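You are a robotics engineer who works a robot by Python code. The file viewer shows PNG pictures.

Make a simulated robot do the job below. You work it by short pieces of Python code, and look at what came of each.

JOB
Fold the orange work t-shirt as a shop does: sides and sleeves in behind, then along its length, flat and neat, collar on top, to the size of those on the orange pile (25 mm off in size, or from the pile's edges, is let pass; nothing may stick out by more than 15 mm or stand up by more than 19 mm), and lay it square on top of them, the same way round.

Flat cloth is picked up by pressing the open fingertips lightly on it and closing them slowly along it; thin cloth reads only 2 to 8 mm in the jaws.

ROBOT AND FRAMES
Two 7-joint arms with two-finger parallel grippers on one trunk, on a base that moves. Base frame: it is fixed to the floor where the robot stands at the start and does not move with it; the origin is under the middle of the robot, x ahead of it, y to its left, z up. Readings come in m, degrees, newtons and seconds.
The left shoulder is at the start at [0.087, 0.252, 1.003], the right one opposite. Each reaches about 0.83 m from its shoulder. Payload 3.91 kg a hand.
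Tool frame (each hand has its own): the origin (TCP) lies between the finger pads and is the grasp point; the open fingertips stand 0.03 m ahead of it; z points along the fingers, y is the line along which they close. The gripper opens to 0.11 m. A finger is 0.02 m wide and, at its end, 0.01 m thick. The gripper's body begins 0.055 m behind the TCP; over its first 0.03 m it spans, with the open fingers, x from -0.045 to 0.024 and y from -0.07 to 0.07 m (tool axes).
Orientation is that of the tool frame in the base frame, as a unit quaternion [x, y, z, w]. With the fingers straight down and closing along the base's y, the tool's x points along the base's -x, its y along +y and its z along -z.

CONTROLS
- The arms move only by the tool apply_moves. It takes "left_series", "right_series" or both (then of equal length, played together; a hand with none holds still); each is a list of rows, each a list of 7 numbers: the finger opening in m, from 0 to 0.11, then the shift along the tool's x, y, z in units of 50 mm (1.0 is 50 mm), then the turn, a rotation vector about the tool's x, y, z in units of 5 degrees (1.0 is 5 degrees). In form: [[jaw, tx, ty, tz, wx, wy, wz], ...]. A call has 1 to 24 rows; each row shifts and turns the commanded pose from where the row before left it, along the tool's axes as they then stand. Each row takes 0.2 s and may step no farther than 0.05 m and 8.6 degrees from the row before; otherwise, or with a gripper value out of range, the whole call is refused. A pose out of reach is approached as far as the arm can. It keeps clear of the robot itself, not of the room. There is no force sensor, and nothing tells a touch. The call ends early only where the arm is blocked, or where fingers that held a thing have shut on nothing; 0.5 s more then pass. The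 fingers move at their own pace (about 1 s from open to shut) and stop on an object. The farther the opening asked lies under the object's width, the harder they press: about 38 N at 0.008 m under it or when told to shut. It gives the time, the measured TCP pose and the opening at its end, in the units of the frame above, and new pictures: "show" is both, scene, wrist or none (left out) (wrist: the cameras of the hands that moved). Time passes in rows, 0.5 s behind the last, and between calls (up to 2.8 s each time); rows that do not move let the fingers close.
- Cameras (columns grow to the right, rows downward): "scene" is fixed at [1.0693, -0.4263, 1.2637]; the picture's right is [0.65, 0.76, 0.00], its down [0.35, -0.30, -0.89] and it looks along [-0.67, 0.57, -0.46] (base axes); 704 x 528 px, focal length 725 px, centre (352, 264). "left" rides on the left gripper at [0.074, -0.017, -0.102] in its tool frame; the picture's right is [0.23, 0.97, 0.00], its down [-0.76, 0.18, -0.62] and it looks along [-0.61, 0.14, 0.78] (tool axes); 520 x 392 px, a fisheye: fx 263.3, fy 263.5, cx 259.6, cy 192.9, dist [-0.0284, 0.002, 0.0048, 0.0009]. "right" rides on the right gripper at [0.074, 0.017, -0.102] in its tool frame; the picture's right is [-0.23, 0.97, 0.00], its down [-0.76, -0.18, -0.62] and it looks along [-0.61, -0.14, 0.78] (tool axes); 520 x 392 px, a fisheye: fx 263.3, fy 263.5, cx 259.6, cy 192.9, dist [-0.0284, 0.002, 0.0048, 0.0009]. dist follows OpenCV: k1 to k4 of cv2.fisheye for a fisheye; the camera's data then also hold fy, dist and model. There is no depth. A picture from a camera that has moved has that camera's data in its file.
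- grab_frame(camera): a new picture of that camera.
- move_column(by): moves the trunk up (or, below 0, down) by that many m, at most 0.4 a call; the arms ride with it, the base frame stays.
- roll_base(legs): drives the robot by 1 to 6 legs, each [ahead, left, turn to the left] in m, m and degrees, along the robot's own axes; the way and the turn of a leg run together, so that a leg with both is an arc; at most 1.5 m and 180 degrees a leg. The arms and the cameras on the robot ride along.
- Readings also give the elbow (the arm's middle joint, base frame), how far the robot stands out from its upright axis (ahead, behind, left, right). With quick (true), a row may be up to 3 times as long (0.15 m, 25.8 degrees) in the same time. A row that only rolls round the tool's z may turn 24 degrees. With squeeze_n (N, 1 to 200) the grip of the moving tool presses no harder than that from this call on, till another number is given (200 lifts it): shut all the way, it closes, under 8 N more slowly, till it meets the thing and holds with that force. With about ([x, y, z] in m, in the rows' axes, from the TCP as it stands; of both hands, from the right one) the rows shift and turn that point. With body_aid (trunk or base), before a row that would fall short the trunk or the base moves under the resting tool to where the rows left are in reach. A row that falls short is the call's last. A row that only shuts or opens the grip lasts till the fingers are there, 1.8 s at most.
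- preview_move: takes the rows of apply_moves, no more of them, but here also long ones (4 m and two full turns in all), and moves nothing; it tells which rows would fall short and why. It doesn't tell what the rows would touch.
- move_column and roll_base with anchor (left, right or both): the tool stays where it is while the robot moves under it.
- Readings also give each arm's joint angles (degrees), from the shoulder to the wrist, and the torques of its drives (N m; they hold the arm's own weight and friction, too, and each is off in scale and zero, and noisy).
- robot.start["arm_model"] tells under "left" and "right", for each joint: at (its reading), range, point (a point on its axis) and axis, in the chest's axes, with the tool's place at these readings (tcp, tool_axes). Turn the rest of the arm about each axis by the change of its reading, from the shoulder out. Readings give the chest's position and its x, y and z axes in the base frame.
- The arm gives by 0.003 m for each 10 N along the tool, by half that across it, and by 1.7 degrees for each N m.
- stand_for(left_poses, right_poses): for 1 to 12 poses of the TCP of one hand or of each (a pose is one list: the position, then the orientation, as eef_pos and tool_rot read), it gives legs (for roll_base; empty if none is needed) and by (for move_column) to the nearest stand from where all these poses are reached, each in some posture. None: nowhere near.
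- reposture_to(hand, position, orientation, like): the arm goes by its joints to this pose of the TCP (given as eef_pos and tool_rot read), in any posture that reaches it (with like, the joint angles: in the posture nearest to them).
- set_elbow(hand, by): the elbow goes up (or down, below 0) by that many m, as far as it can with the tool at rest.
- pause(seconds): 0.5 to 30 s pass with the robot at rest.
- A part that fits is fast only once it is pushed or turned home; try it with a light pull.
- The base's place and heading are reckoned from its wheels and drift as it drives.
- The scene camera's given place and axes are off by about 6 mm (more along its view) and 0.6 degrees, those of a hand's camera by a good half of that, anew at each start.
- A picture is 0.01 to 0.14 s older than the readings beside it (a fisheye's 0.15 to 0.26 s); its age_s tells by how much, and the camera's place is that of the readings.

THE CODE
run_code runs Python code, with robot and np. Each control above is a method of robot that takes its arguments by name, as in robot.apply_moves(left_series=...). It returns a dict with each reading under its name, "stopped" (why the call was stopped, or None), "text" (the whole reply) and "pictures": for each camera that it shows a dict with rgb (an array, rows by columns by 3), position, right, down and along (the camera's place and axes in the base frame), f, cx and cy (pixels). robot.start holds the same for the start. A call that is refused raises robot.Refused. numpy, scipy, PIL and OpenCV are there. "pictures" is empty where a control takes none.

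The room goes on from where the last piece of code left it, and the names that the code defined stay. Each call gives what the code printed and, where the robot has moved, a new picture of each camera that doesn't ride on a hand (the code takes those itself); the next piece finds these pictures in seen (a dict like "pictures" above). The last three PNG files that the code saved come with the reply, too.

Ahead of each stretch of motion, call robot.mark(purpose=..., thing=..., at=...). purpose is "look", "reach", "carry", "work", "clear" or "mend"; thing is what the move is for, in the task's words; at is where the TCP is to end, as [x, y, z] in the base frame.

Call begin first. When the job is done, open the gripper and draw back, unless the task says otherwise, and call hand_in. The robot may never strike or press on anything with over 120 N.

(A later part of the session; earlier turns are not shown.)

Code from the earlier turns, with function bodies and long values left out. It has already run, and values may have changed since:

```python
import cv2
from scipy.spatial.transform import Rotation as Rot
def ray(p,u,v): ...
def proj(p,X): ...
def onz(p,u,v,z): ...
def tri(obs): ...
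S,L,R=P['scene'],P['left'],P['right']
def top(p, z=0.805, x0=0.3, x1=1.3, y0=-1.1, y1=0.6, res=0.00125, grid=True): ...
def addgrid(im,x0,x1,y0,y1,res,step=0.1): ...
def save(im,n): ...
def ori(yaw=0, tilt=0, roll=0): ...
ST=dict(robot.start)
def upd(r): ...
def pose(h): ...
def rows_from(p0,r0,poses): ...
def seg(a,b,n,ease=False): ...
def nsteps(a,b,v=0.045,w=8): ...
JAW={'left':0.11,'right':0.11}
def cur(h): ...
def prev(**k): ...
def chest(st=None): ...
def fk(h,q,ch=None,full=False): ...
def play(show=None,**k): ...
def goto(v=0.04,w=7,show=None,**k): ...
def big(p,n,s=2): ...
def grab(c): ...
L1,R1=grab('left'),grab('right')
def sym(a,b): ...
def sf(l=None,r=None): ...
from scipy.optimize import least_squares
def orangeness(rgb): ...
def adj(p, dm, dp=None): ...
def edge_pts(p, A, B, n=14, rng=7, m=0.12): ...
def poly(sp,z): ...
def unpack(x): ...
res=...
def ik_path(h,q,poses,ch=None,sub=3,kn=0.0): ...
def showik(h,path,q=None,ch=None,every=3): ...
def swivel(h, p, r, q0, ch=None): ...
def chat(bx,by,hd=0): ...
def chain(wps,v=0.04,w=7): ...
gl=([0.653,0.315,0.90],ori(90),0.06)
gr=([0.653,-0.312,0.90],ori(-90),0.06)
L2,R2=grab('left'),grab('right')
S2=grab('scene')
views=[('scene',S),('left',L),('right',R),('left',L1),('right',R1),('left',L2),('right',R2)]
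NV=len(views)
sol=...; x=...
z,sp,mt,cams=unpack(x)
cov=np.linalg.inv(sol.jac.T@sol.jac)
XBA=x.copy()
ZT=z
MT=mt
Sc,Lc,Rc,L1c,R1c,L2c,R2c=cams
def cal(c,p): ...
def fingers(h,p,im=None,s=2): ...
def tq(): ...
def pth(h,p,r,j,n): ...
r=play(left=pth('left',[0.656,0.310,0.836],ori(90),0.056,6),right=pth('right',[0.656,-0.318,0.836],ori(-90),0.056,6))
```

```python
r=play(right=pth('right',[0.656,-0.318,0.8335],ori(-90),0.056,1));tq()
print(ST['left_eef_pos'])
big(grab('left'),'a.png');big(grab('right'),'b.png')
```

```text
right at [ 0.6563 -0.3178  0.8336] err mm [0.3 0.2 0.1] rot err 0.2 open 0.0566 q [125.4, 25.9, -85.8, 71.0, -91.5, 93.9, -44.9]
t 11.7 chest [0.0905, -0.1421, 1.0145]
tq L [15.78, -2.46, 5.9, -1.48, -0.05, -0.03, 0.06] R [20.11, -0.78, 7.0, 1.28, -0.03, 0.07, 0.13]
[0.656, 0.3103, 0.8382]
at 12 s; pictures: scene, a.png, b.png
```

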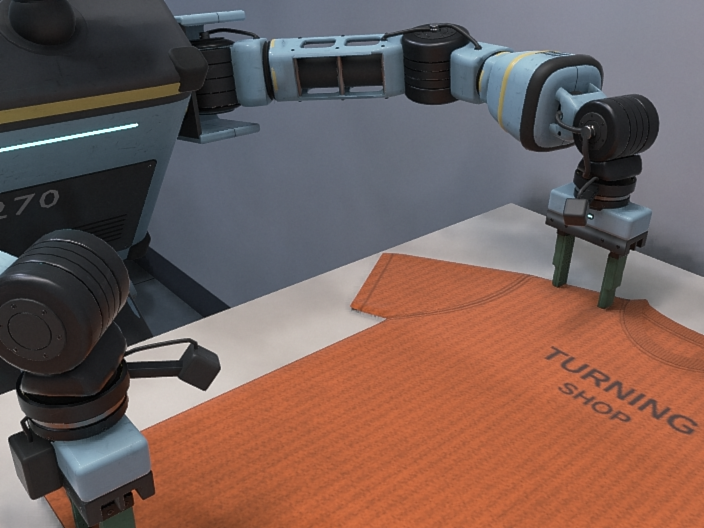

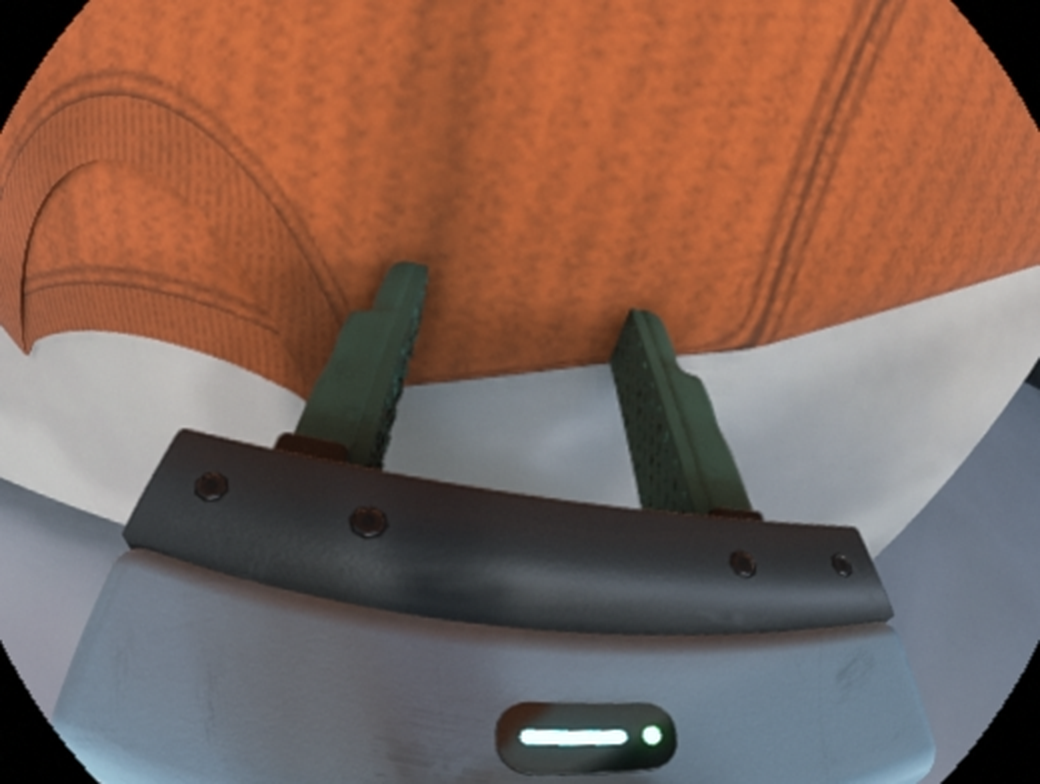

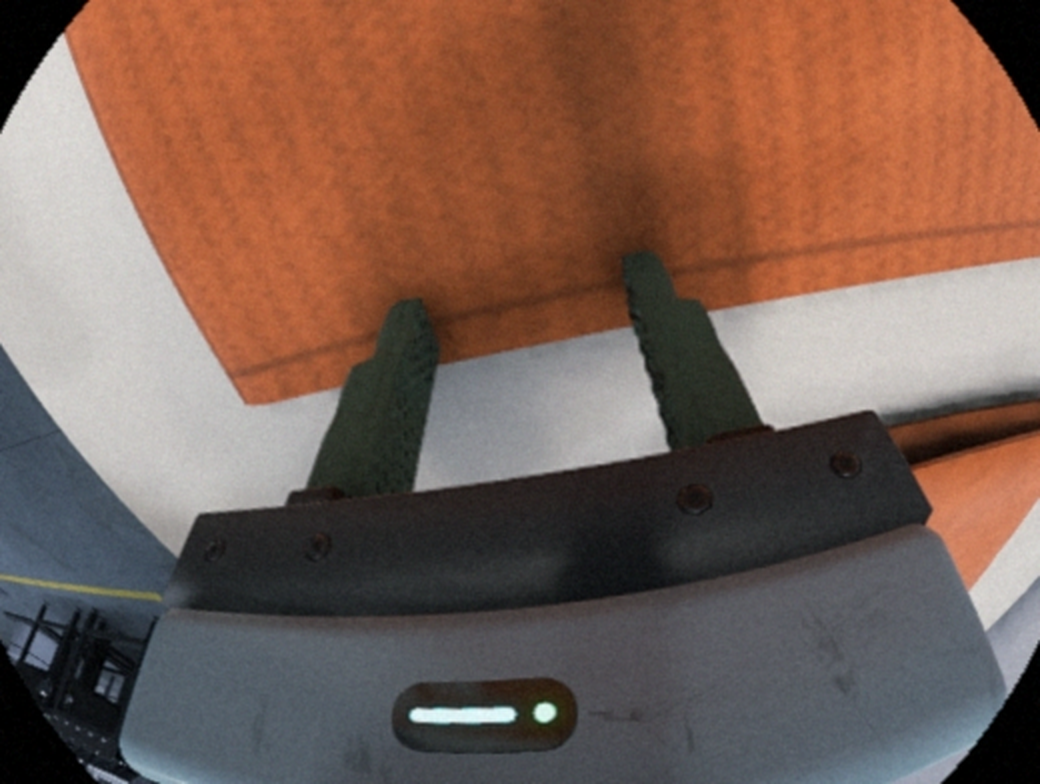

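```python
r=play(right=pth('right',[0.656,-0.318,0.830],ori(-90),0.056,1));tq()
```

```text
right at [ 0.6559 -0.3178  0.83  ] err mm [-0.1  0.2  0. ] rot err 0.2 open 0.0566 q [125.1, 26.0, -85.9, 71.2, -91.7, 93.5, -44.8]
t 12.2 chest [0.0905, -0.1421, 1.0145]
tq L [15.59, -1.93, 6.19, -1.23, -0.05, -0.02, -0.01] R [19.5, -0.54, 6.6, 1.14, 0.06, 0.17, 0.15]
at 12 s; pictures: scene
```

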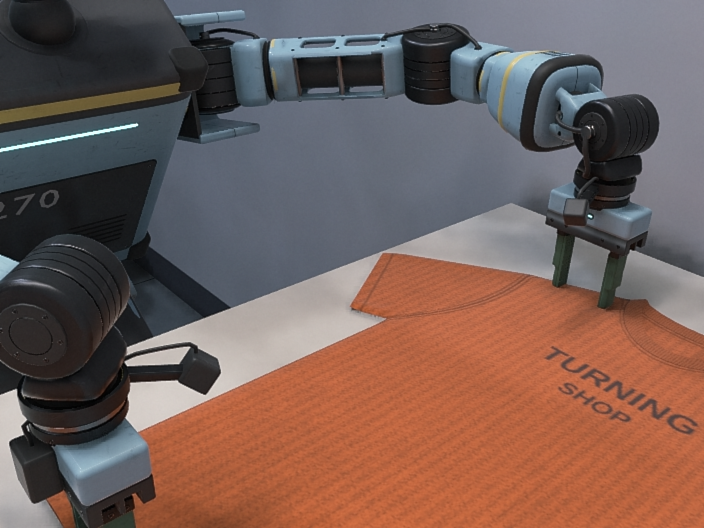

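```python
r=play(right=pth('right',[0.656,-0.318,0.827],ori(-90),0.056,1));tq()
```

```text
right at [ 0.6561 -0.3179  0.8295] err mm [0.1 0.1 2.5] rot err 0.3 open 0.0566 q [125.0, 26.0, -85.9, 71.2, -91.7, 93.4, -45.4]
t 13.0 chest [0.0903, -0.142, 1.0145]
tq L [16.18, -1.95, 5.72, -1.04, -0.02, 0.25, 0.06] R [17.16, -0.89, 5.63, 1.04, -0.06, 0.1, 0.12]
at 13 s; pictures: scene
```

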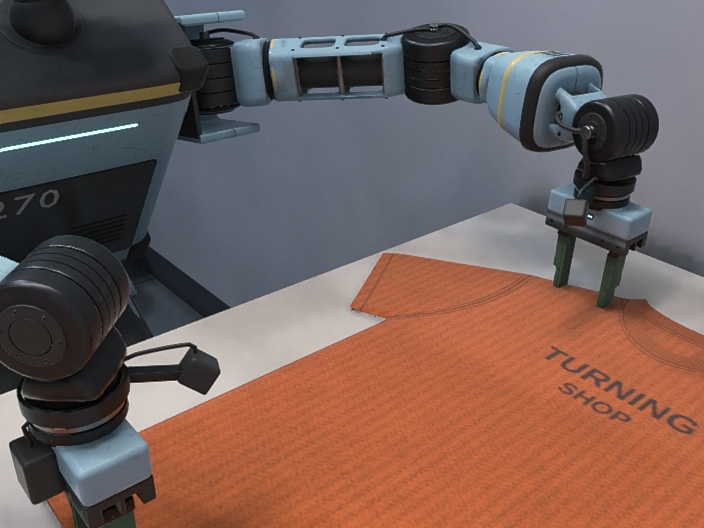

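```python
ZL,ZR=0.8385,0.830
def close_rows(j0,push=0.0015):
    js=list(np.arange(j0-0.006,0.0125,-0.006))+[0.0,0.0]
    return [[float(j),0,0,(push/0.05 if i==0 else 0),0,0,0] for i,j in enumerate(js)]
r=upd(robot.apply_moves(left_series=close_rows(0.056),right_series=close_rows(0.056)));JAW.update(left=0.,right=0.)
print(r['stopped'],[ST[k] for k in['t','left_eef_pos','right_eef_pos','left_opening','right_opening']]);tq()
big(grab('left'),'a.png');big(grab('right'),'b.png')
```

```text
None [21.1, [0.6556, 0.309, 0.8378], [0.656, -0.3178, 0.8294], 0.0053, 0.0049]
tq L [14.5, -1.54, 5.12, -0.68, 0.04, 0.19, 0.01] R [16.3, -0.78, 4.82, 0.93, 0.01, -0.02, 0.14]
at 21 s; pictures: scene, a.png, b.png
```

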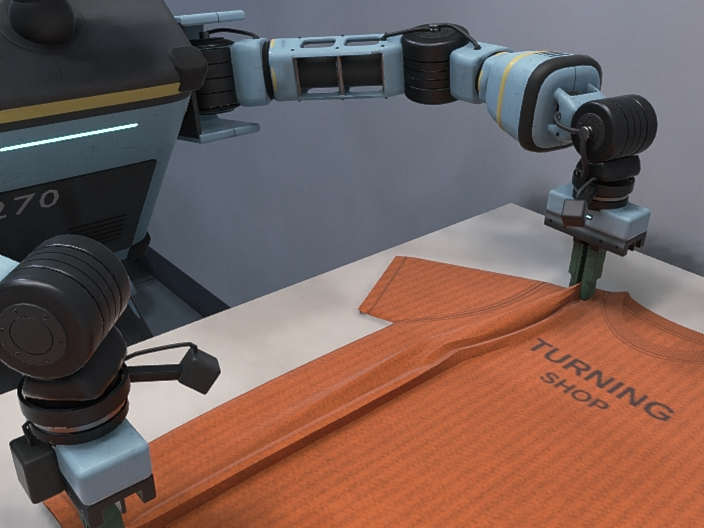

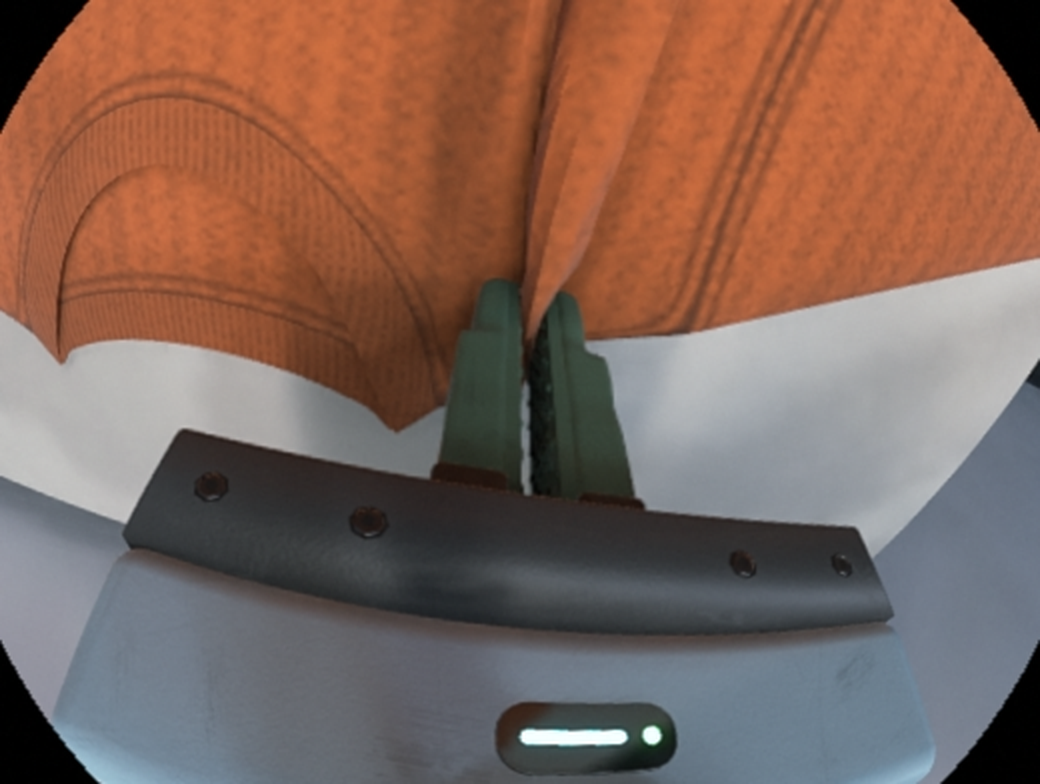

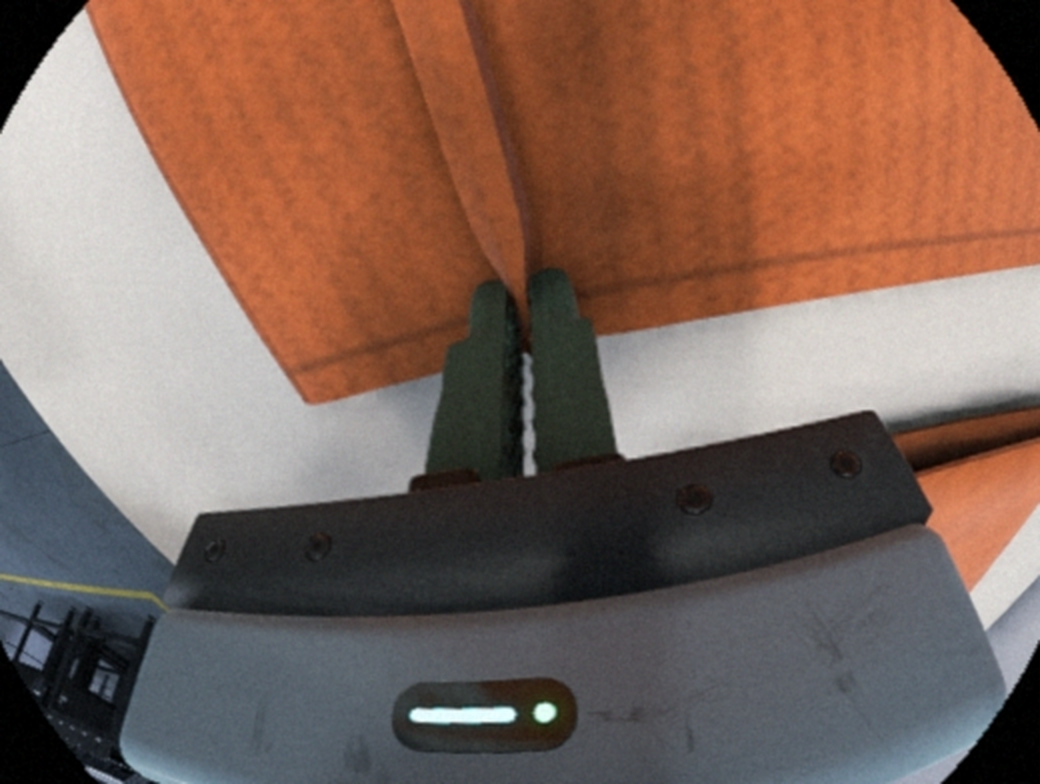

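```python
CMD={'left':None,'right':None}
_pose=pose
def cpose(h): return CMD[h] if CMD[h] is not None else _pose(h)
def cur(h): return (*cpose(h),JAW[h])
def play(show=None,quiet=False,**k):
    extra={x:k.pop(x) for x in list(k) if x not in('left','right')}
    hs=list(k); n=len(k[hs[0]]); assert all(len(k[h])==n for h in hs)
    i=0; r=None
    nch=int(np.ceil(n/24)); size=int(np.ceil(n/nch))
    while i<n:
        a={h+'_series':rows_from(*cpose(h),k[h][i:i+size]) for h in hs}
        r=upd(robot.apply_moves(**a,**extra))
        for h in hs:
            e=k[h][min(i+size,n)-1]; JAW[h]=e[2]; CMD[h]=(np.array(e[0],float),e[1])
        if r['stopped']:
            print('STOPPED',r['stopped']); print(r['text'])
            for h in hs: CMD[h]=None
            break
        i+=size
    for h in hs:
        p,q=pose(h); print(h,'at',p,'err mm',((p-k[h][-1][0])*1000).round(1),'rot err',round(np.degrees((q.inv()*k[h][-1][1]).magnitude()),1),'open',ST[h+'_opening'],'q',ST[h+'_joint angles'],'elbow',ST[h+'_elbow'])
    print('t',ST['t'],'chest',ST['chest position'],[ (kk,v) for kk,v in r.items() if 'short' in kk or 'note' in kk])
    return r
def prev(**k):
    a={h+'_series':rows_from(*cpose(h),v) for h,v in k.items()}
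    r=robot.preview_move(**a); print(r['text']); return r
CMD['left']=(np.array([0.656,0.310,0.8345]),ori(90));CMD['right']=(np.array([0.656,-0.318,0.8255]),ori(-90))
def both(x,z,tl,j=0.0,yl=0.312,yr=-0.320):
    return (np.array([x,yl,z+0.004]),ori(90,tl),j),(np.array([x,yr,z-0.004]),ori(-90,tl),j)
robot.mark(purpose='work',thing='orange t-shirt: turn it over, with the first side folded behind',at=[0.925,0.312,0.845])
gl,gr=both(0.635,1.03,12)
r=goto(left=gl,right=gr,v=0.03);tq()
big(grab('left'),'a.png');big(grab('right'),'b.png')
```

```text
left at [0.6355 0.3118 1.0341] err mm [ 0.5 -0.2  0.1] rot err 0.3 open 0.0049 q [154.7, 51.7, -99.1, 65.2, -82.4, 98.5, -76.9] elbow [0.3108, 0.3529, 1.1102]
right at [ 0.6354 -0.3201  1.0262] err mm [ 0.4 -0.1  0.2] rot err 0.3 open 0.0046 q [142.6, 28.5, -79.5, 77.4, -88.5, 103.3, -41.0] elbow [0.3981, -0.5267, 1.0958]
t 23.4 chest [0.091, -0.1418, 1.0138] []
tq L [16.08, -4.78, 7.26, -1.29, -0.41, -0.14, 0.06] R [18.74, -0.93, 7.11, 0.23, -0.21, 0.11, 0.21]
at 25 s; pictures: scene, a.png, b.png
```

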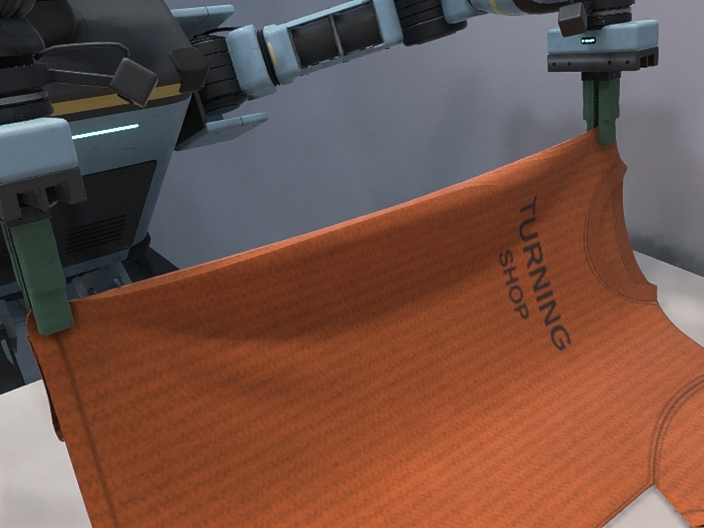

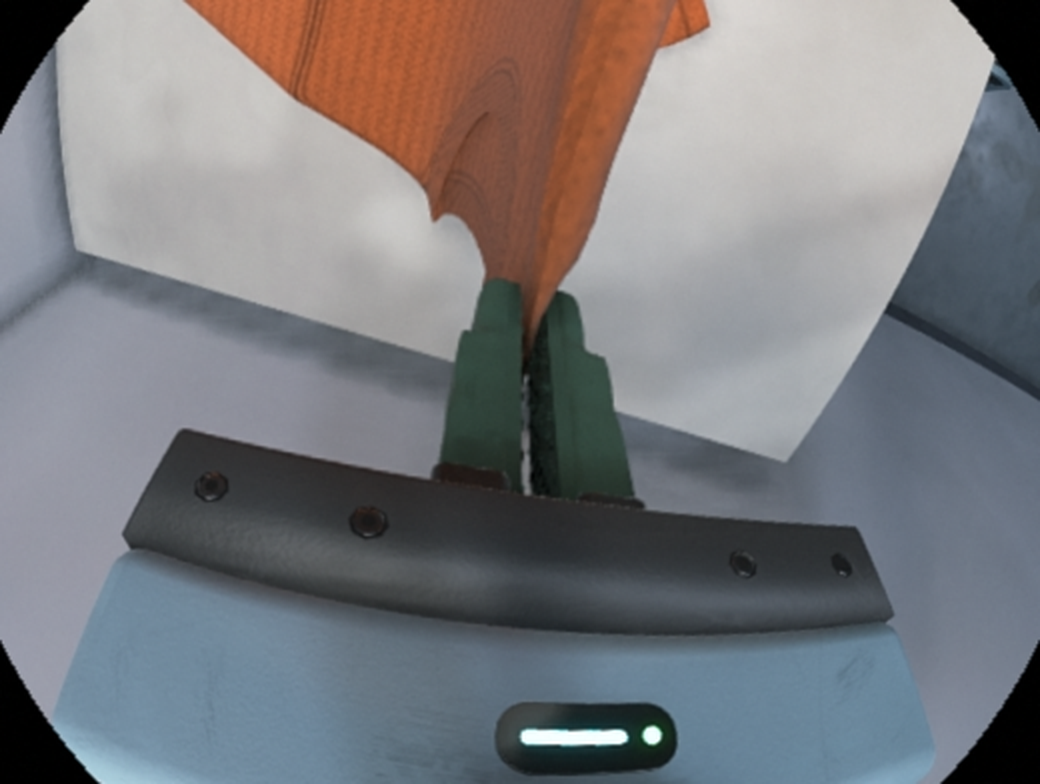

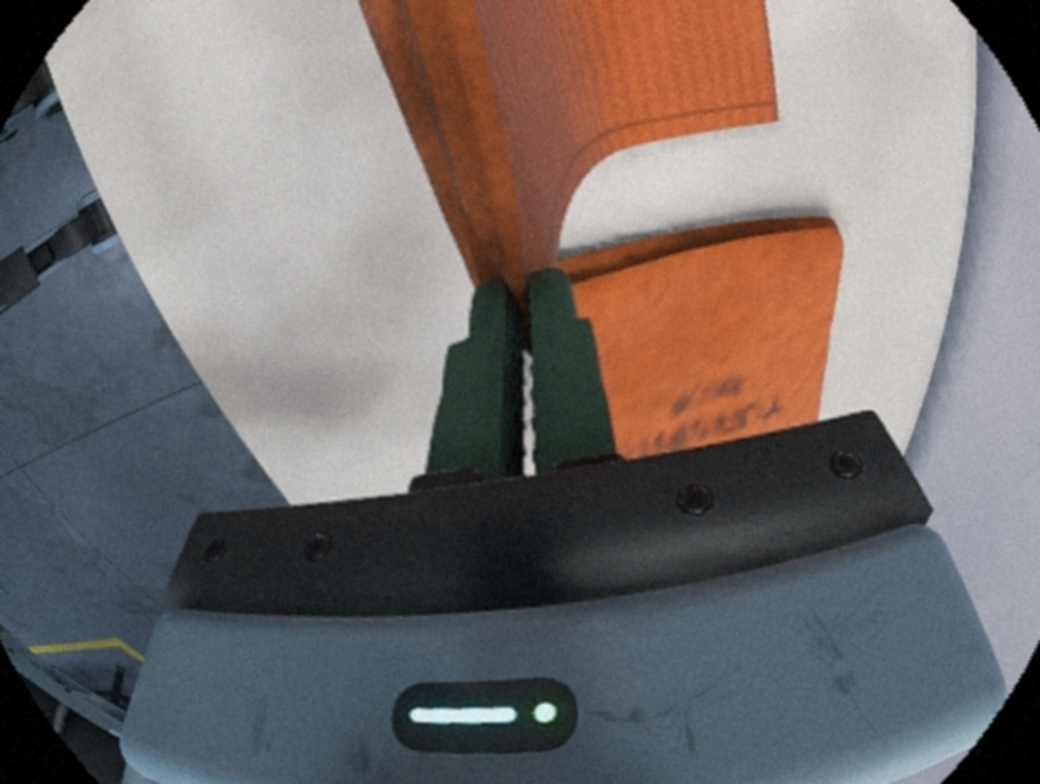

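```python
from scipy.interpolate import PchipInterpolator, CubicSpline
def smooth(keys,v=0.03,w=6,wcols=(2,),pcols=(0,1),ease=True):
    # keys: rows of parameters; returns rows resampled evenly along a spline
    K=np.array(keys,float)
    d=lambda A:np.maximum(np.linalg.norm(np.diff(A[:,list(pcols)],axis=0),axis=1)/v,(np.linalg.norm(np.diff(A[:,list(wcols)],axis=0),axis=1)/w if wcols else 0))+1e-6
    t=np.r_[0,np.cumsum(d(K))]; F=PchipInterpolator(t,K); tt=np.linspace(0,t[-1],400); A=F(tt)
    s=np.r_[0,np.cumsum(d(A))]; n=int(np.ceil(s[-1]*(1.15 if ease else 1)))
    u=np.arange(1,n+1)/n
    if ease: u=0.7*u+0.3*(3*u*u-2*u**3)
    return F(np.interp(u*s[-1],s,tt))
def two(K,yl=0.314,yr=-0.322):
    B=[both(x,z,t,0.0,yl,yr) for x,z,t in K]; return dict(left=[b[0] for b in B],right=[b[1] for b in B])
for xt,zt,tl in[(0.36,1.325,85),(0.38,1.325,85),(0.36,1.325,92)]:
    K=smooth([(0.635,1.03,12),(0.57,1.17,42),(0.47,1.28,68),(xt,zt,tl)],v=0.035,w=7)
    print(len(K)); prev(**two(K))
a=two(K)
for h in a: showik(h,a[h],every=4)
```

```text
14
right hand would fall short: row 8, 9, 10, 11, 12, 13, 14 (row 8: the arm would meet the robot's body; short by 0.026 m and 4.0 degrees; the last pose is in reach with the trunk moved by -0.05 m; with body_aid the robot looks for a place from which the rows are in reach)
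14
right hand would fall short: row 8, 9, 10, 11, 12, 13, 14 (row 8: the arm would meet the robot's body; short by 0.015 m and 3.0 degrees; another posture of the arm reaches the last pose; with body_aid the robot looks for a place from which the rows are in reach)
14
right hand would fall short: row 8, 9, 10, 11, 12, 13, 14 (row 8: the arm would meet the robot's body; short by 0.026 m and 4.0 degrees; another posture of the arm reaches the last pose; with body_aid the robot looks for a place from which the rows are in reach)
left 0 [0.628 0.314 1.056] [157.  54. -98.  69. -83.  97. -75.] elbow [0.296 0.363 1.113] err 0.0
left 4 [0.576 0.314 1.164] [166.  65. -88.  87. -90.  92. -68.] elbow [0.235 0.399 1.111] err 0.0
left 8 [0.489 0.314 1.27 ] [167.  73. -68. 100. -96.  92. -64.] elbow [0.195 0.42  1.093] err 0.0
left 12 [0.382 0.314 1.324] [166.  84. -53. 115. -98.  84. -60.] elbow [0.141 0.438 1.054] err 0.0
left 13 [0.36  0.314 1.329] [166.  87. -50. 117. -98.  81. -60.] elbow [0.128 0.441 1.044] err 0.0
right 0 [ 0.628 -0.322  1.048] [145.  30. -79.  81. -90. 103. -39.] elbow [ 0.39  -0.537  1.106] err 0.0
right 4 [ 0.576 -0.322  1.156] [155.  36. -74.  98. -97. 101. -30.] elbow [ 0.351 -0.569  1.148] err 0.0
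right 8 [ 0.489 -0.322  1.262] [ 167.   40.  -68.  111. -104.  102.  -24.] elbow [ 0.305 -0.587  1.189] err 0.0
right 12 [ 0.382 -0.322  1.316] [ 167.   40.  -52.  127. -116.  111.  -20.] elbow [ 0.296 -0.592  1.194] err 0.0088
right 13 [ 0.36  -0.322  1.321] [ 167.   41.  -50.  131. -118.  111.  -20.] elbow [ 0.293 -0.596  1.192] err 0.0163
at 25 s; pictures: scene
```

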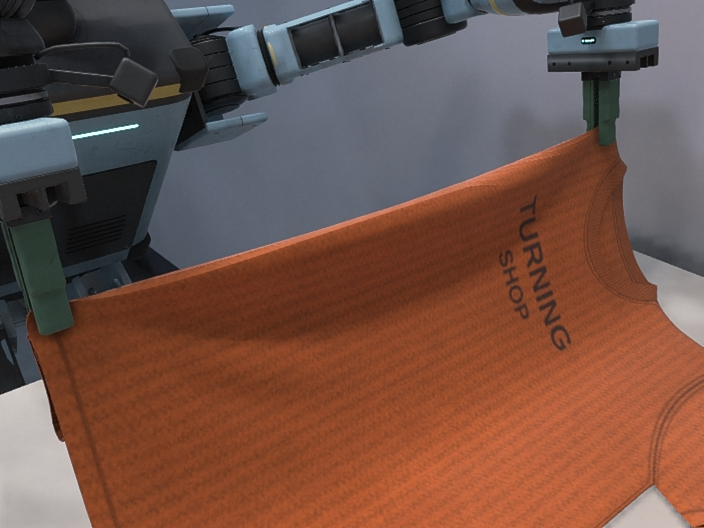

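```python
for xt,zt,tl in[(0.44,1.10,22),(0.42,1.10,25),(0.46,1.10,20),(0.42,1.08,15)]:
    K=smooth([(0.635,1.03,12),(0.55,1.08,18),(xt,zt,tl)],v=0.035,w=7)
    print(xt,zt,tl,len(K)); prev(**two(K))
```

```text
0.44 1.1 22 7
every row is in reach
0.42 1.1 25 8
right hand would fall short: row 8 (row 8: the arm would meet the robot's body; short by 0.004 m and 0.0 degrees; the last pose is in reach with the trunk moved by 0.05 m; with body_aid the robot looks for a place from which the rows are in reach)
0.46 1.1 20 7
every row is in reach
0.42 1.08 15 8
left hand would fall short: row 8 (row 8: joint 1, 6 at its end (1 is at the shoulder); short by 0.011 m and 1.0 degrees; another posture of the arm reaches the last pose; with body_aid the robot looks for a place from which the rows are in reach)
at 25 s; pictures: scene
```

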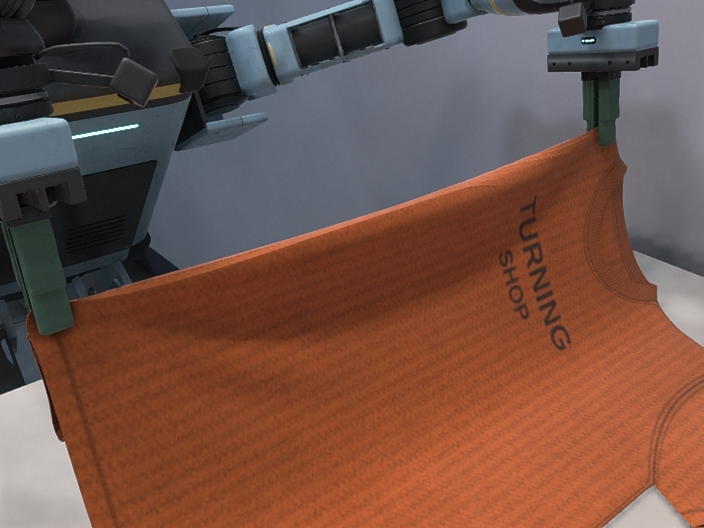

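```python
K=smooth([(0.635,1.03,12),(0.55,1.08,18),(0.45,1.10,22)],v=0.03,w=7)
r=play(**two(K));tq()
def base_pose(): return np.array(ST['robot x, y, heading'],float)
def roll(legs,**k):
    r=upd(robot.roll_base(legs=legs,**k)); CMD['left']=CMD['right']=None
    print('roll',r['stopped'],ST['robot x, y, heading'],ST['left_eef_pos'],ST['right_eef_pos'],ST['left_opening'],ST['right_opening'],'t',ST['t'],'out',ST['stands out']); return r
big(grab('scene'),'a.png',1)
r=roll([[-0.24,0,0]])
big(grab('left'),'b.png');big(grab('right'),'c.png')
```

```text
left at [0.4506 0.314  1.1039] err mm [ 0.6  0.  -0.1] rot err 0.3 open 0.0049 q [158.0, 77.0, -74.5, 104.7, -80.7, 114.2, -60.0] elbow [0.1912, 0.4281, 1.0641]
right at [ 0.4496 -0.3238  1.095 ] err mm [-0.4 -1.8 -1. ] rot err 0.4 open 0.0046 q [154.2, 42.6, -70.5, 116.6, -74.5, 108.7, -12.9] elbow [0.3328, -0.5989, 1.137]
t 26.6 chest [0.091, -0.1418, 1.014] []
tq L [8.39, -6.66, 6.04, -2.29, -0.55, -0.22, 0.08] R [11.94, -1.84, 5.51, -2.93, -0.38, 0.24, 0.14]
roll None [-0.2238, -0.1428, -0.6] [0.2071, 0.3122, 1.1046] [0.2041, -0.3251, 1.0956] 0.0049 0.0046 t 29.6 out [0.46, 0.32, 0.64, 0.53]
at 31 s; pictures: scene, a.png, b.png, c.png
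```

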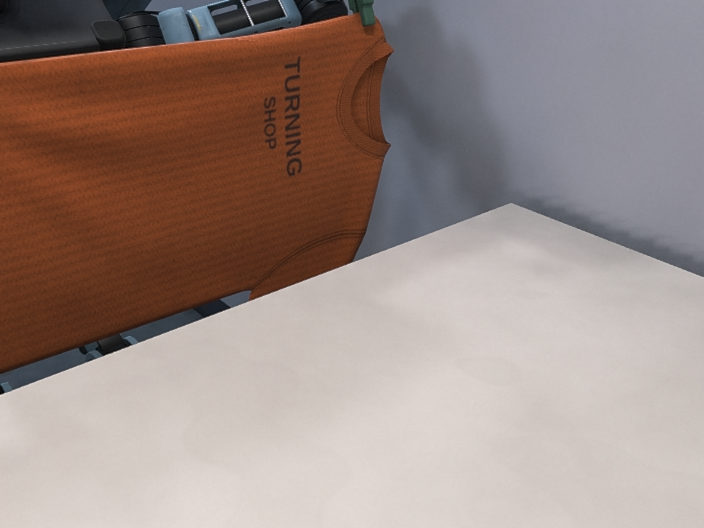

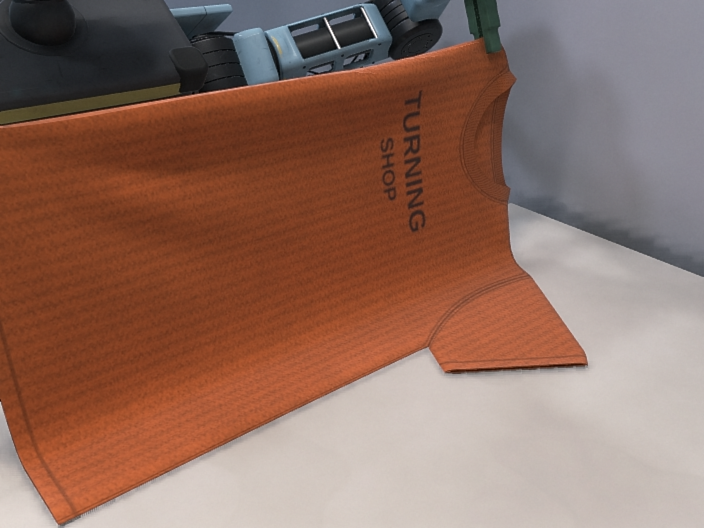

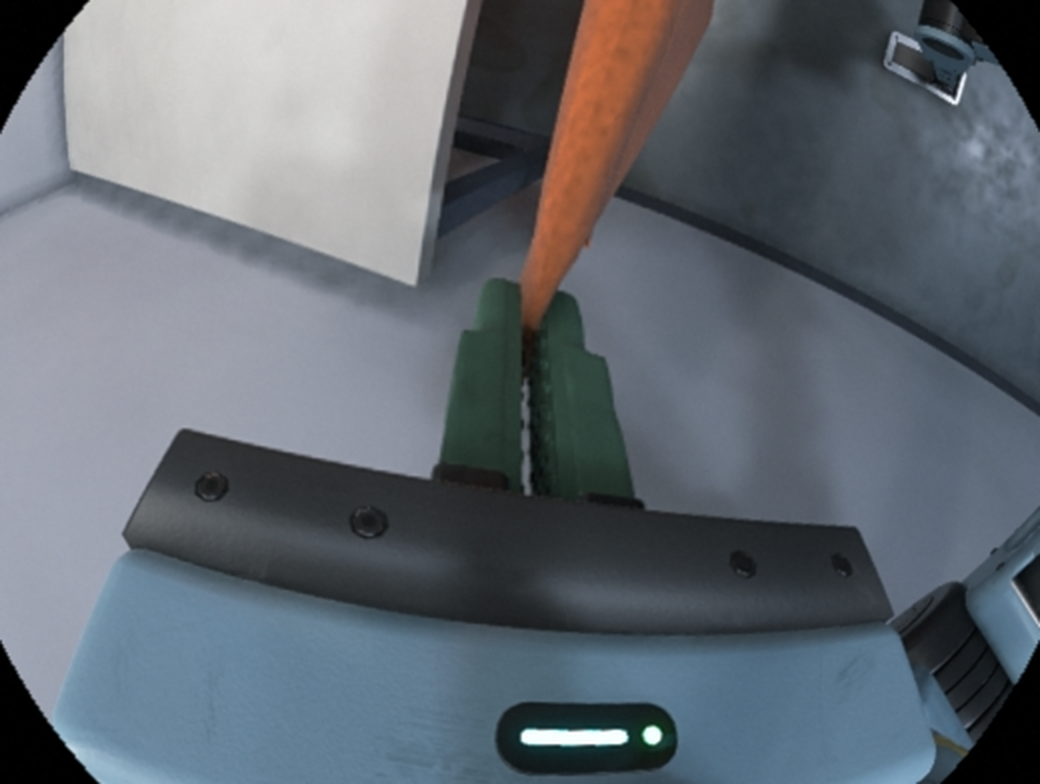

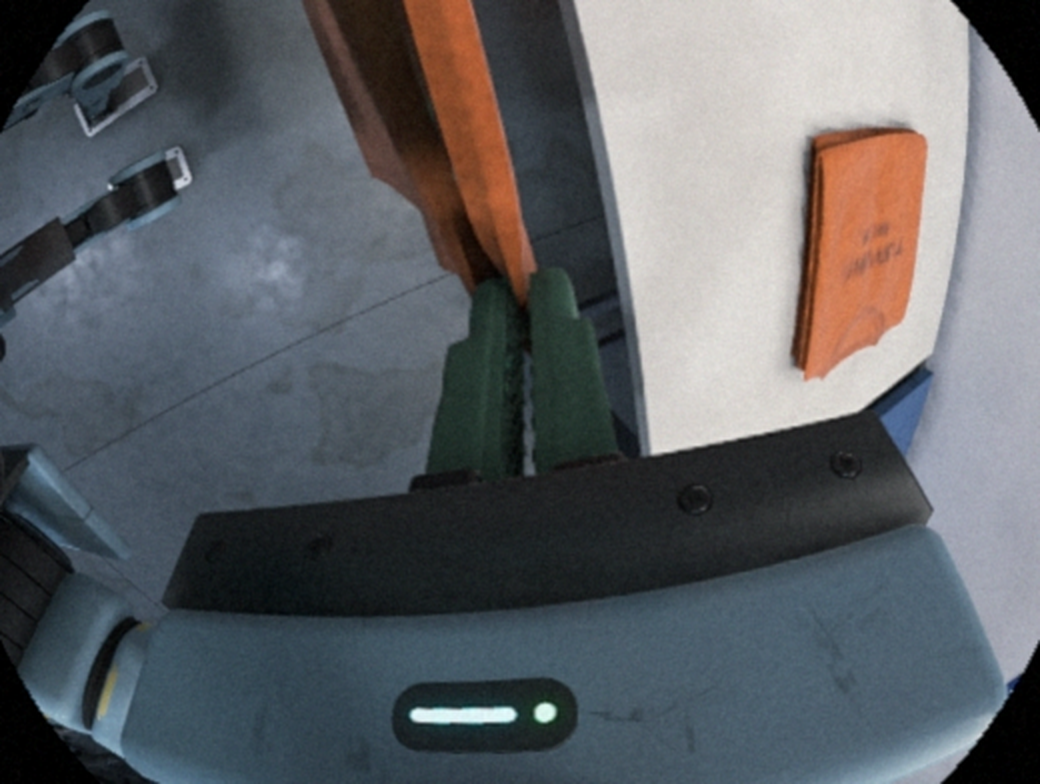

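```python
def leg_to(x,y,hd=0):
    b=base_pose(); d=Rot.from_euler('z',-(b[2]+(hd-b[2])/2),degrees=True).apply([x-b[0],y-b[1],0]); return [float(d[0]),float(d[1]),float(hd-b[2])]
r=roll([leg_to(0.25,-0.142,0)])
big(grab('left'),'b.png');big(grab('right'),'c.png')
```

```text
roll None [0.2498, -0.1397, 0.2] [0.6787, 0.3196, 1.1041] [0.6826, -0.3174, 1.0951] 0.0049 0.0046 t 36.5 out [0.46, 0.32, 0.64, 0.53]
at 38 s; pictures: scene, b.png, c.png
```

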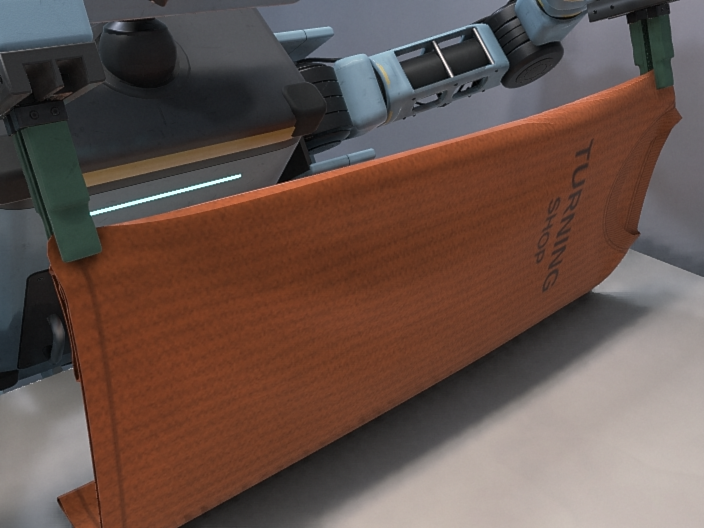

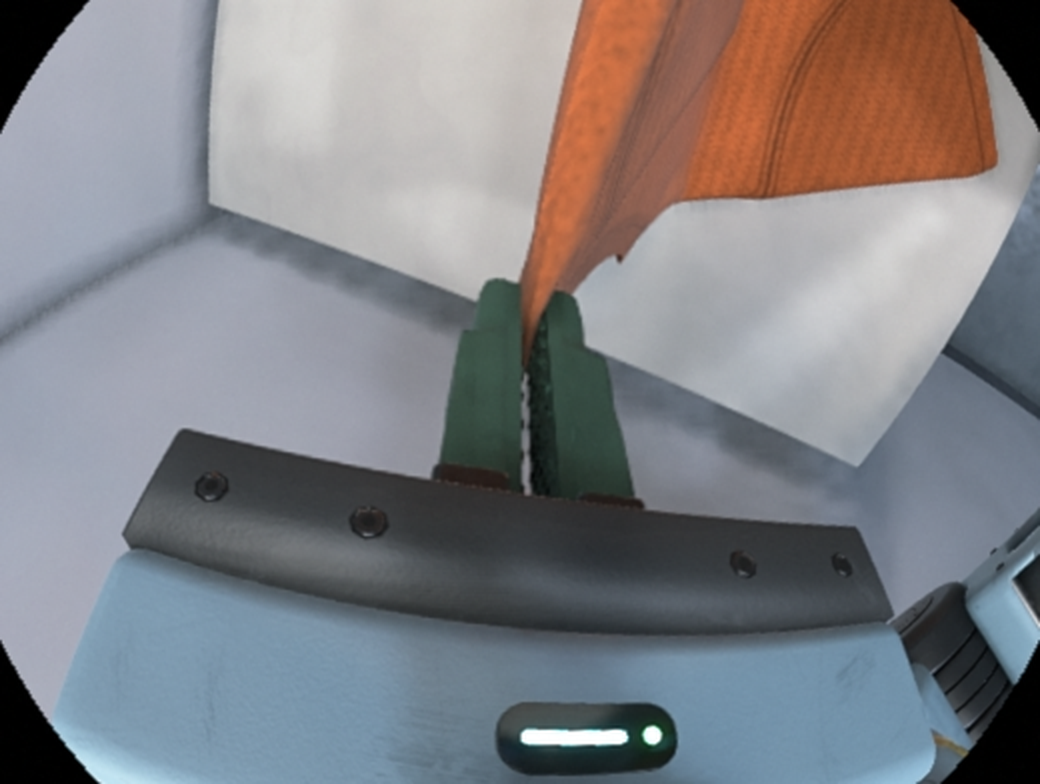

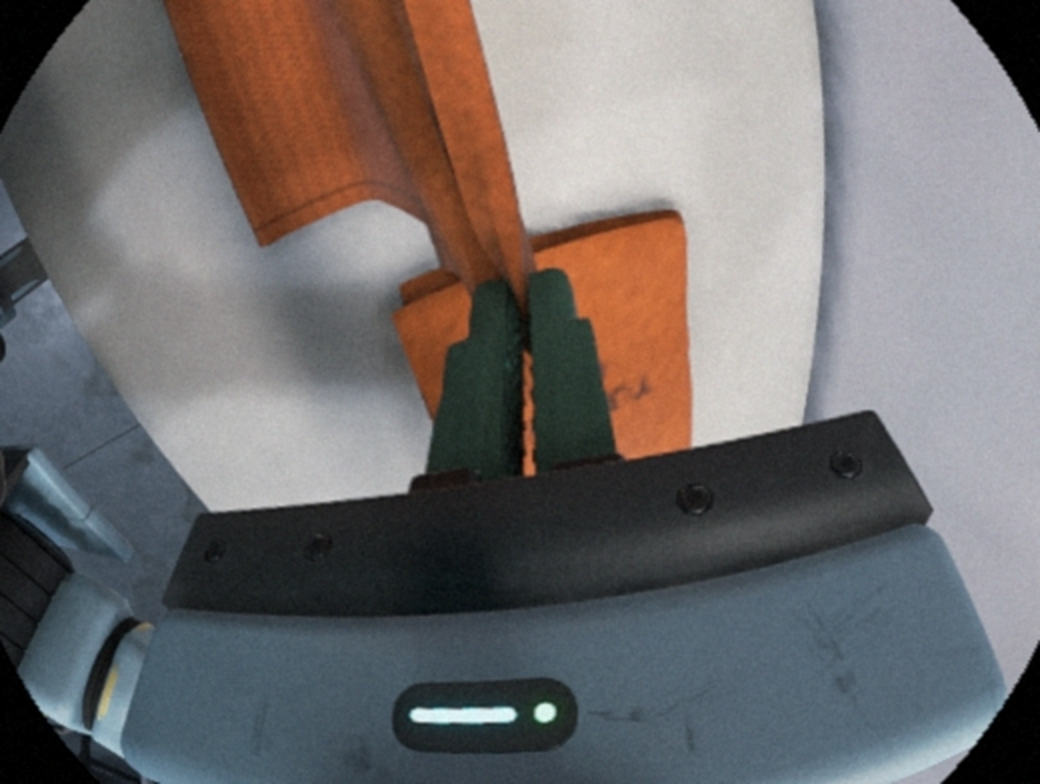

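```python
L3,R3,S3=cal('left',grab('left')),cal('right',grab('right')),cal('scene',grab('scene'))
print('hem corner',onz(R3,131,122.5,ZT),onz(S3,57,498,ZT),'sleeve tip',onz(L3,498,84,ZT))
print('table corners',onz(L3,104,102,ZT-0.002),onz(L3,429,233,ZT-0.002), 'before',onz(Lc,460,112.5,ZT-0.002),onz(Sc,511,203,ZT-0.002))
save(top(L3,ZT,0.3,1.25,-0.1,0.6,0.001),'a.png');save(top(R3,ZT,0.3,1.25,-0.9,-0.1,0.001),'b.png')
```

```text
hem corner [ 0.58350226 -0.33346332  0.80356326] [ 0.57799325 -0.32615843  0.80356326] sleeve tip [0.44039832 0.18686112 0.80356326]
table corners [1.17784758 0.48760267 0.80156326] [0.40473286 0.47981283 0.80156326] before [0.39844551 0.48407105 0.80156326] [0.40358932 0.48728429 0.80156326]
at 38 s; pictures: a.png, b.png
```

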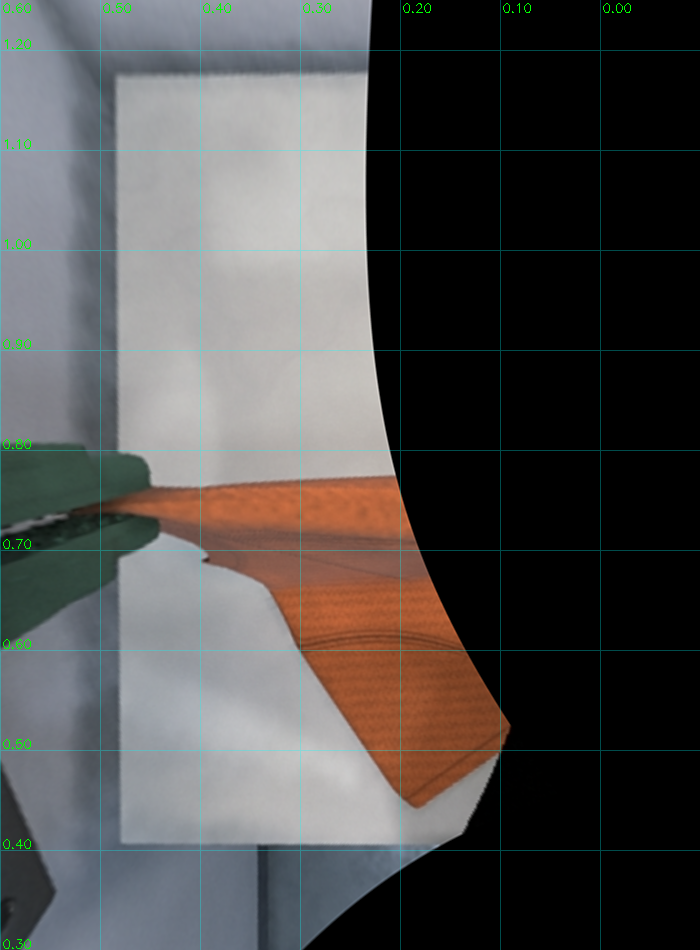

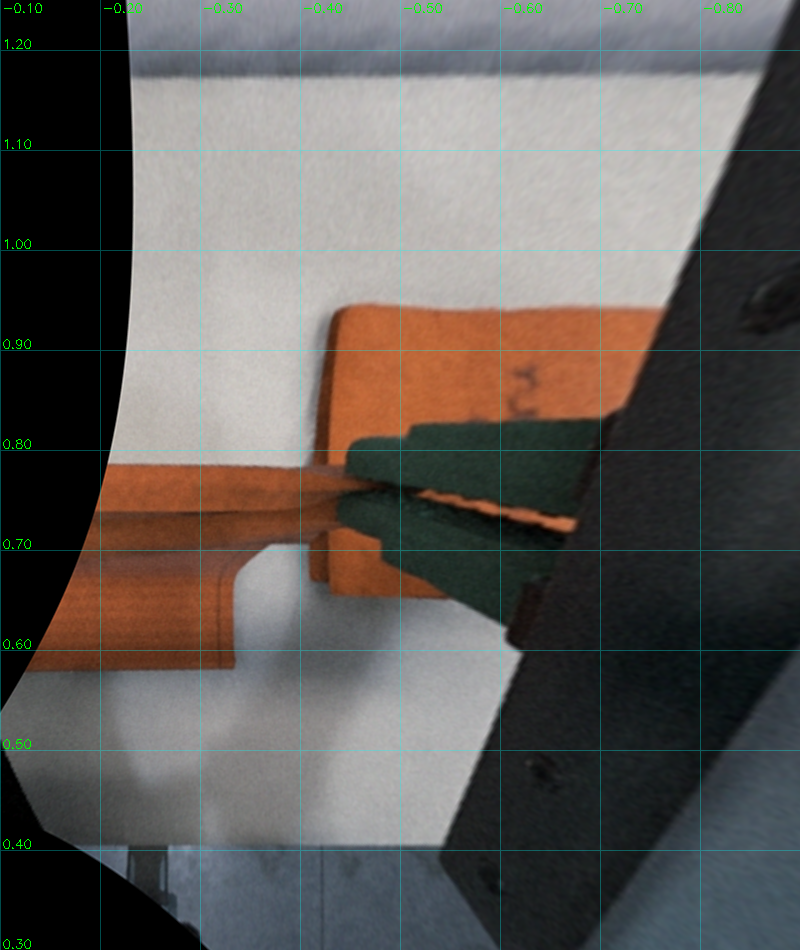

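```python
def tip2(xt,h,tl,j=0.0,yl=0.3165,yr=-0.3195):
    out=[]
    for yw,y,z0 in[(90,yl,ZL-0.03),(-90,yr,ZR-0.03)]:
        r=ori(yw,tl); out.append((np.array([xt,y,z0+h])-r.apply([0,0,0.03]),r,j))
    return out
def twot(K,**k):
    B=[tip2(*row,**k) for row in K]; return dict(left=[b[0] for b in B],right=[b[1] for b in B])
K=smooth([(0.692,0.268,22),(0.765,0.20,17),(0.845,0.12,10)],v=0.025,w=7)
r=play(**twot(K))
r=roll([leg_to(0.305,-0.07,0)],anchor='both')
print(ST['left_elbow'])
K=smooth([(0.845,0.12,10),(0.91,0.05,2),(0.948,0.008,-6)],v=0.02,w=7)
prev(**twot(K))
big(grab('left'),'b.png');big(grab('right'),'c.png')
```

```text
left at [0.8394 0.3169 0.9579] err mm [-0.4  0.4 -0.1] rot err 0.1 open 0.0049 q [139.9, 60.1, -85.9, 79.4, -89.4, 98.1, -70.8] elbow [0.5221, 0.3881, 1.0509]
right at [ 0.84   -0.3194  0.9497] err mm [0.2 0.1 0.2] rot err 0.2 open 0.0046 q [136.3, 35.0, -82.1, 91.1, -89.5, 98.4, -33.7] elbow [0.6239, -0.5551, 1.059]
t 40.5 chest [0.3221, -0.1379, 1.0131] []
roll None [0.3057, -0.0649, 0.2] [0.8394, 0.3199, 0.9575] [0.8398, -0.3158, 0.9497] 0.0049 0.0046 t 43.5 out [0.58, 0.32, 0.61, 0.56]
[0.557, 0.474, 1.0469]
every row is in reach
at 44 s; pictures: scene, b.png, c.png
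```

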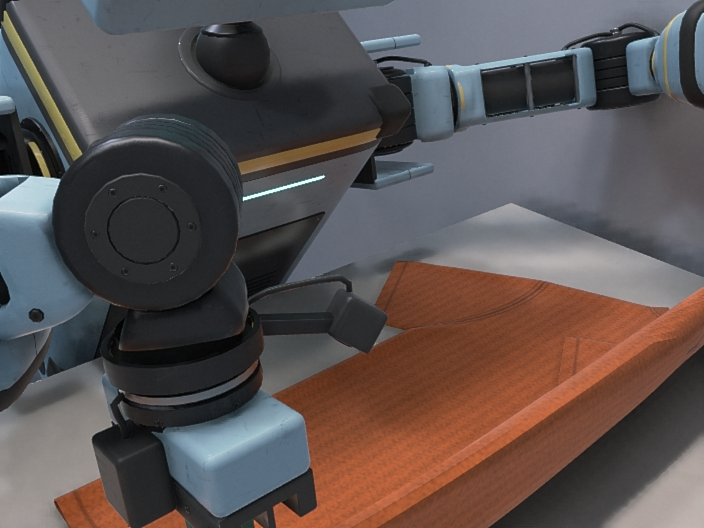

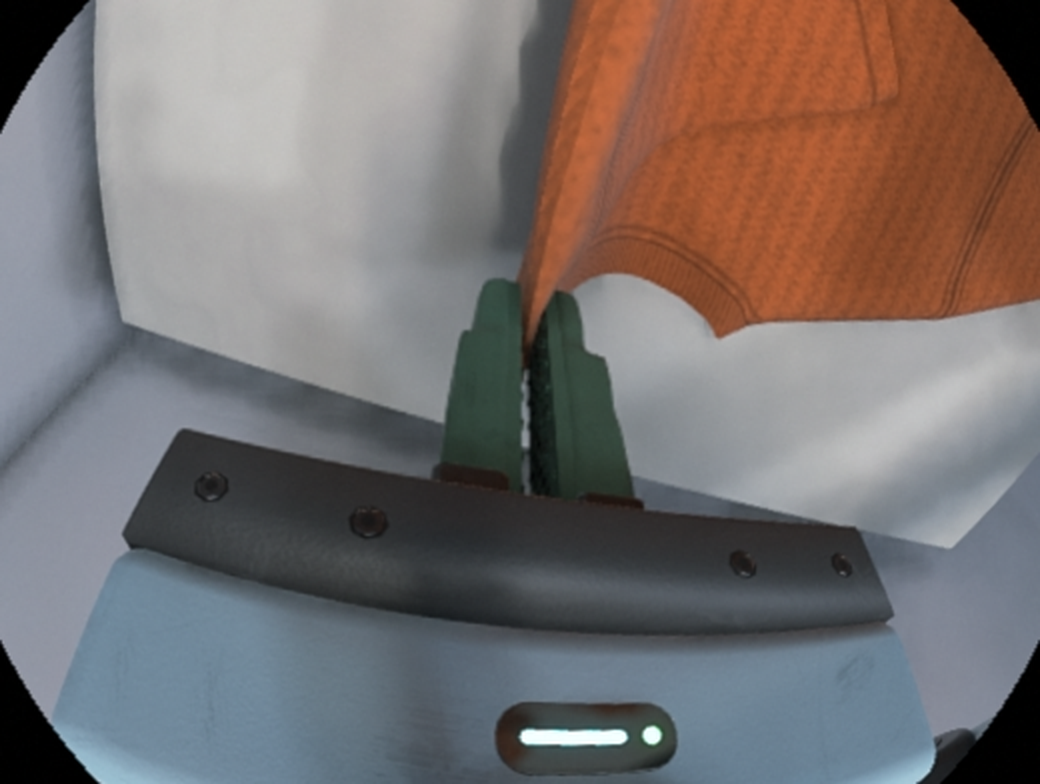

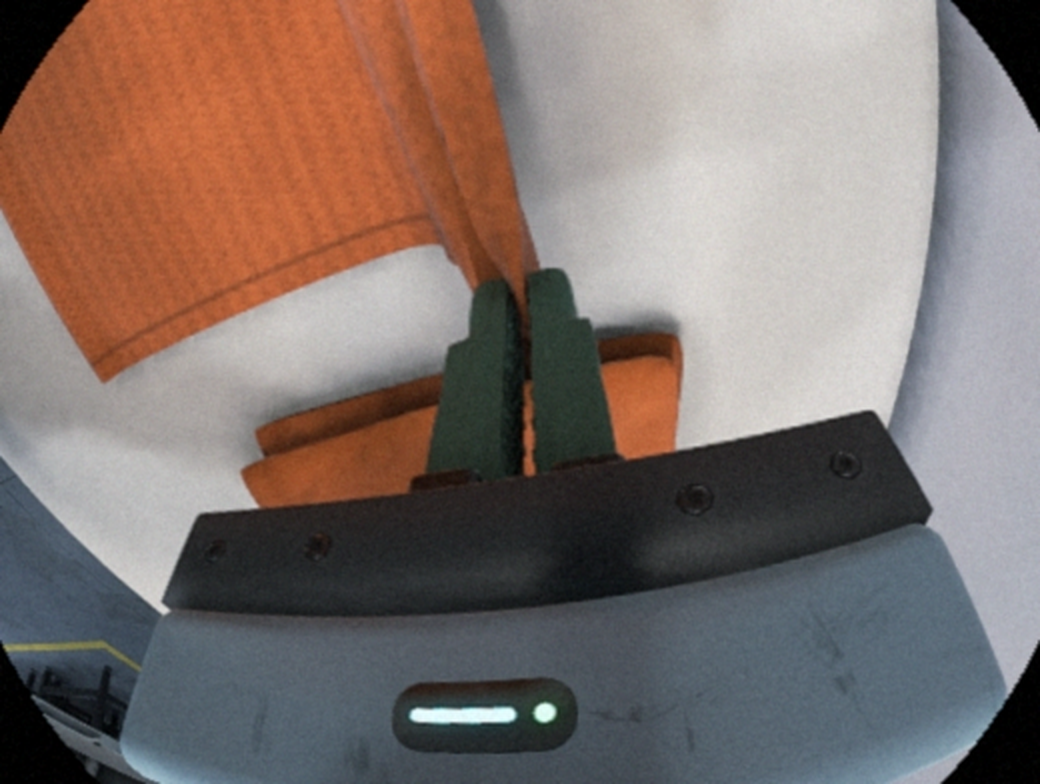

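```python
tq()
K=smooth([(0.845,0.12,10),(0.91,0.05,2),(0.948,0.008,-6)],v=0.02,w=7)
r=play(**twot(K,yl=0.319,yr=-0.3165));tq()
L4,R4=cal('left',grab('left')),cal('right',grab('right'))
big(L4,'b.png');big(R4,'c.png')
print(onz(R4,52,190,ZT))
```

```text
tq L [14.1, -2.85, 8.7, -1.04, -0.32, 0.14, 0.04] R [15.33, -1.26, 7.61, -0.34, -0.26, 0.18, 0.17]
left at [0.9505 0.3186 0.8467] err mm [-0.6 -0.4  0.4] rot err 0.1 open 0.0049 q [128.5, 39.4, -88.9, 55.7, -88.2, 99.6, -73.6] elbow [0.668, 0.375, 1.0159]
right at [ 0.9507 -0.3155  0.8386] err mm [-0.4  1.   0.8] rot err 0.2 open 0.0046 q [125.8, 30.1, -85.1, 63.1, -88.8, 99.3, -56.4] elbow [0.697, -0.458, 1.0051]
t 46.2 chest [0.3769, -0.0658, 1.0131] []
tq L [18.75, 0.49, 6.66, -0.7, -0.33, 0.13, 0.03] R [20.14, 0.11, 5.98, 1.12, -0.2, 0.03, 0.2]
[ 0.72886425 -0.31618208  0.80356326]
at 47 s; pictures: scene, b.png, c.png
```

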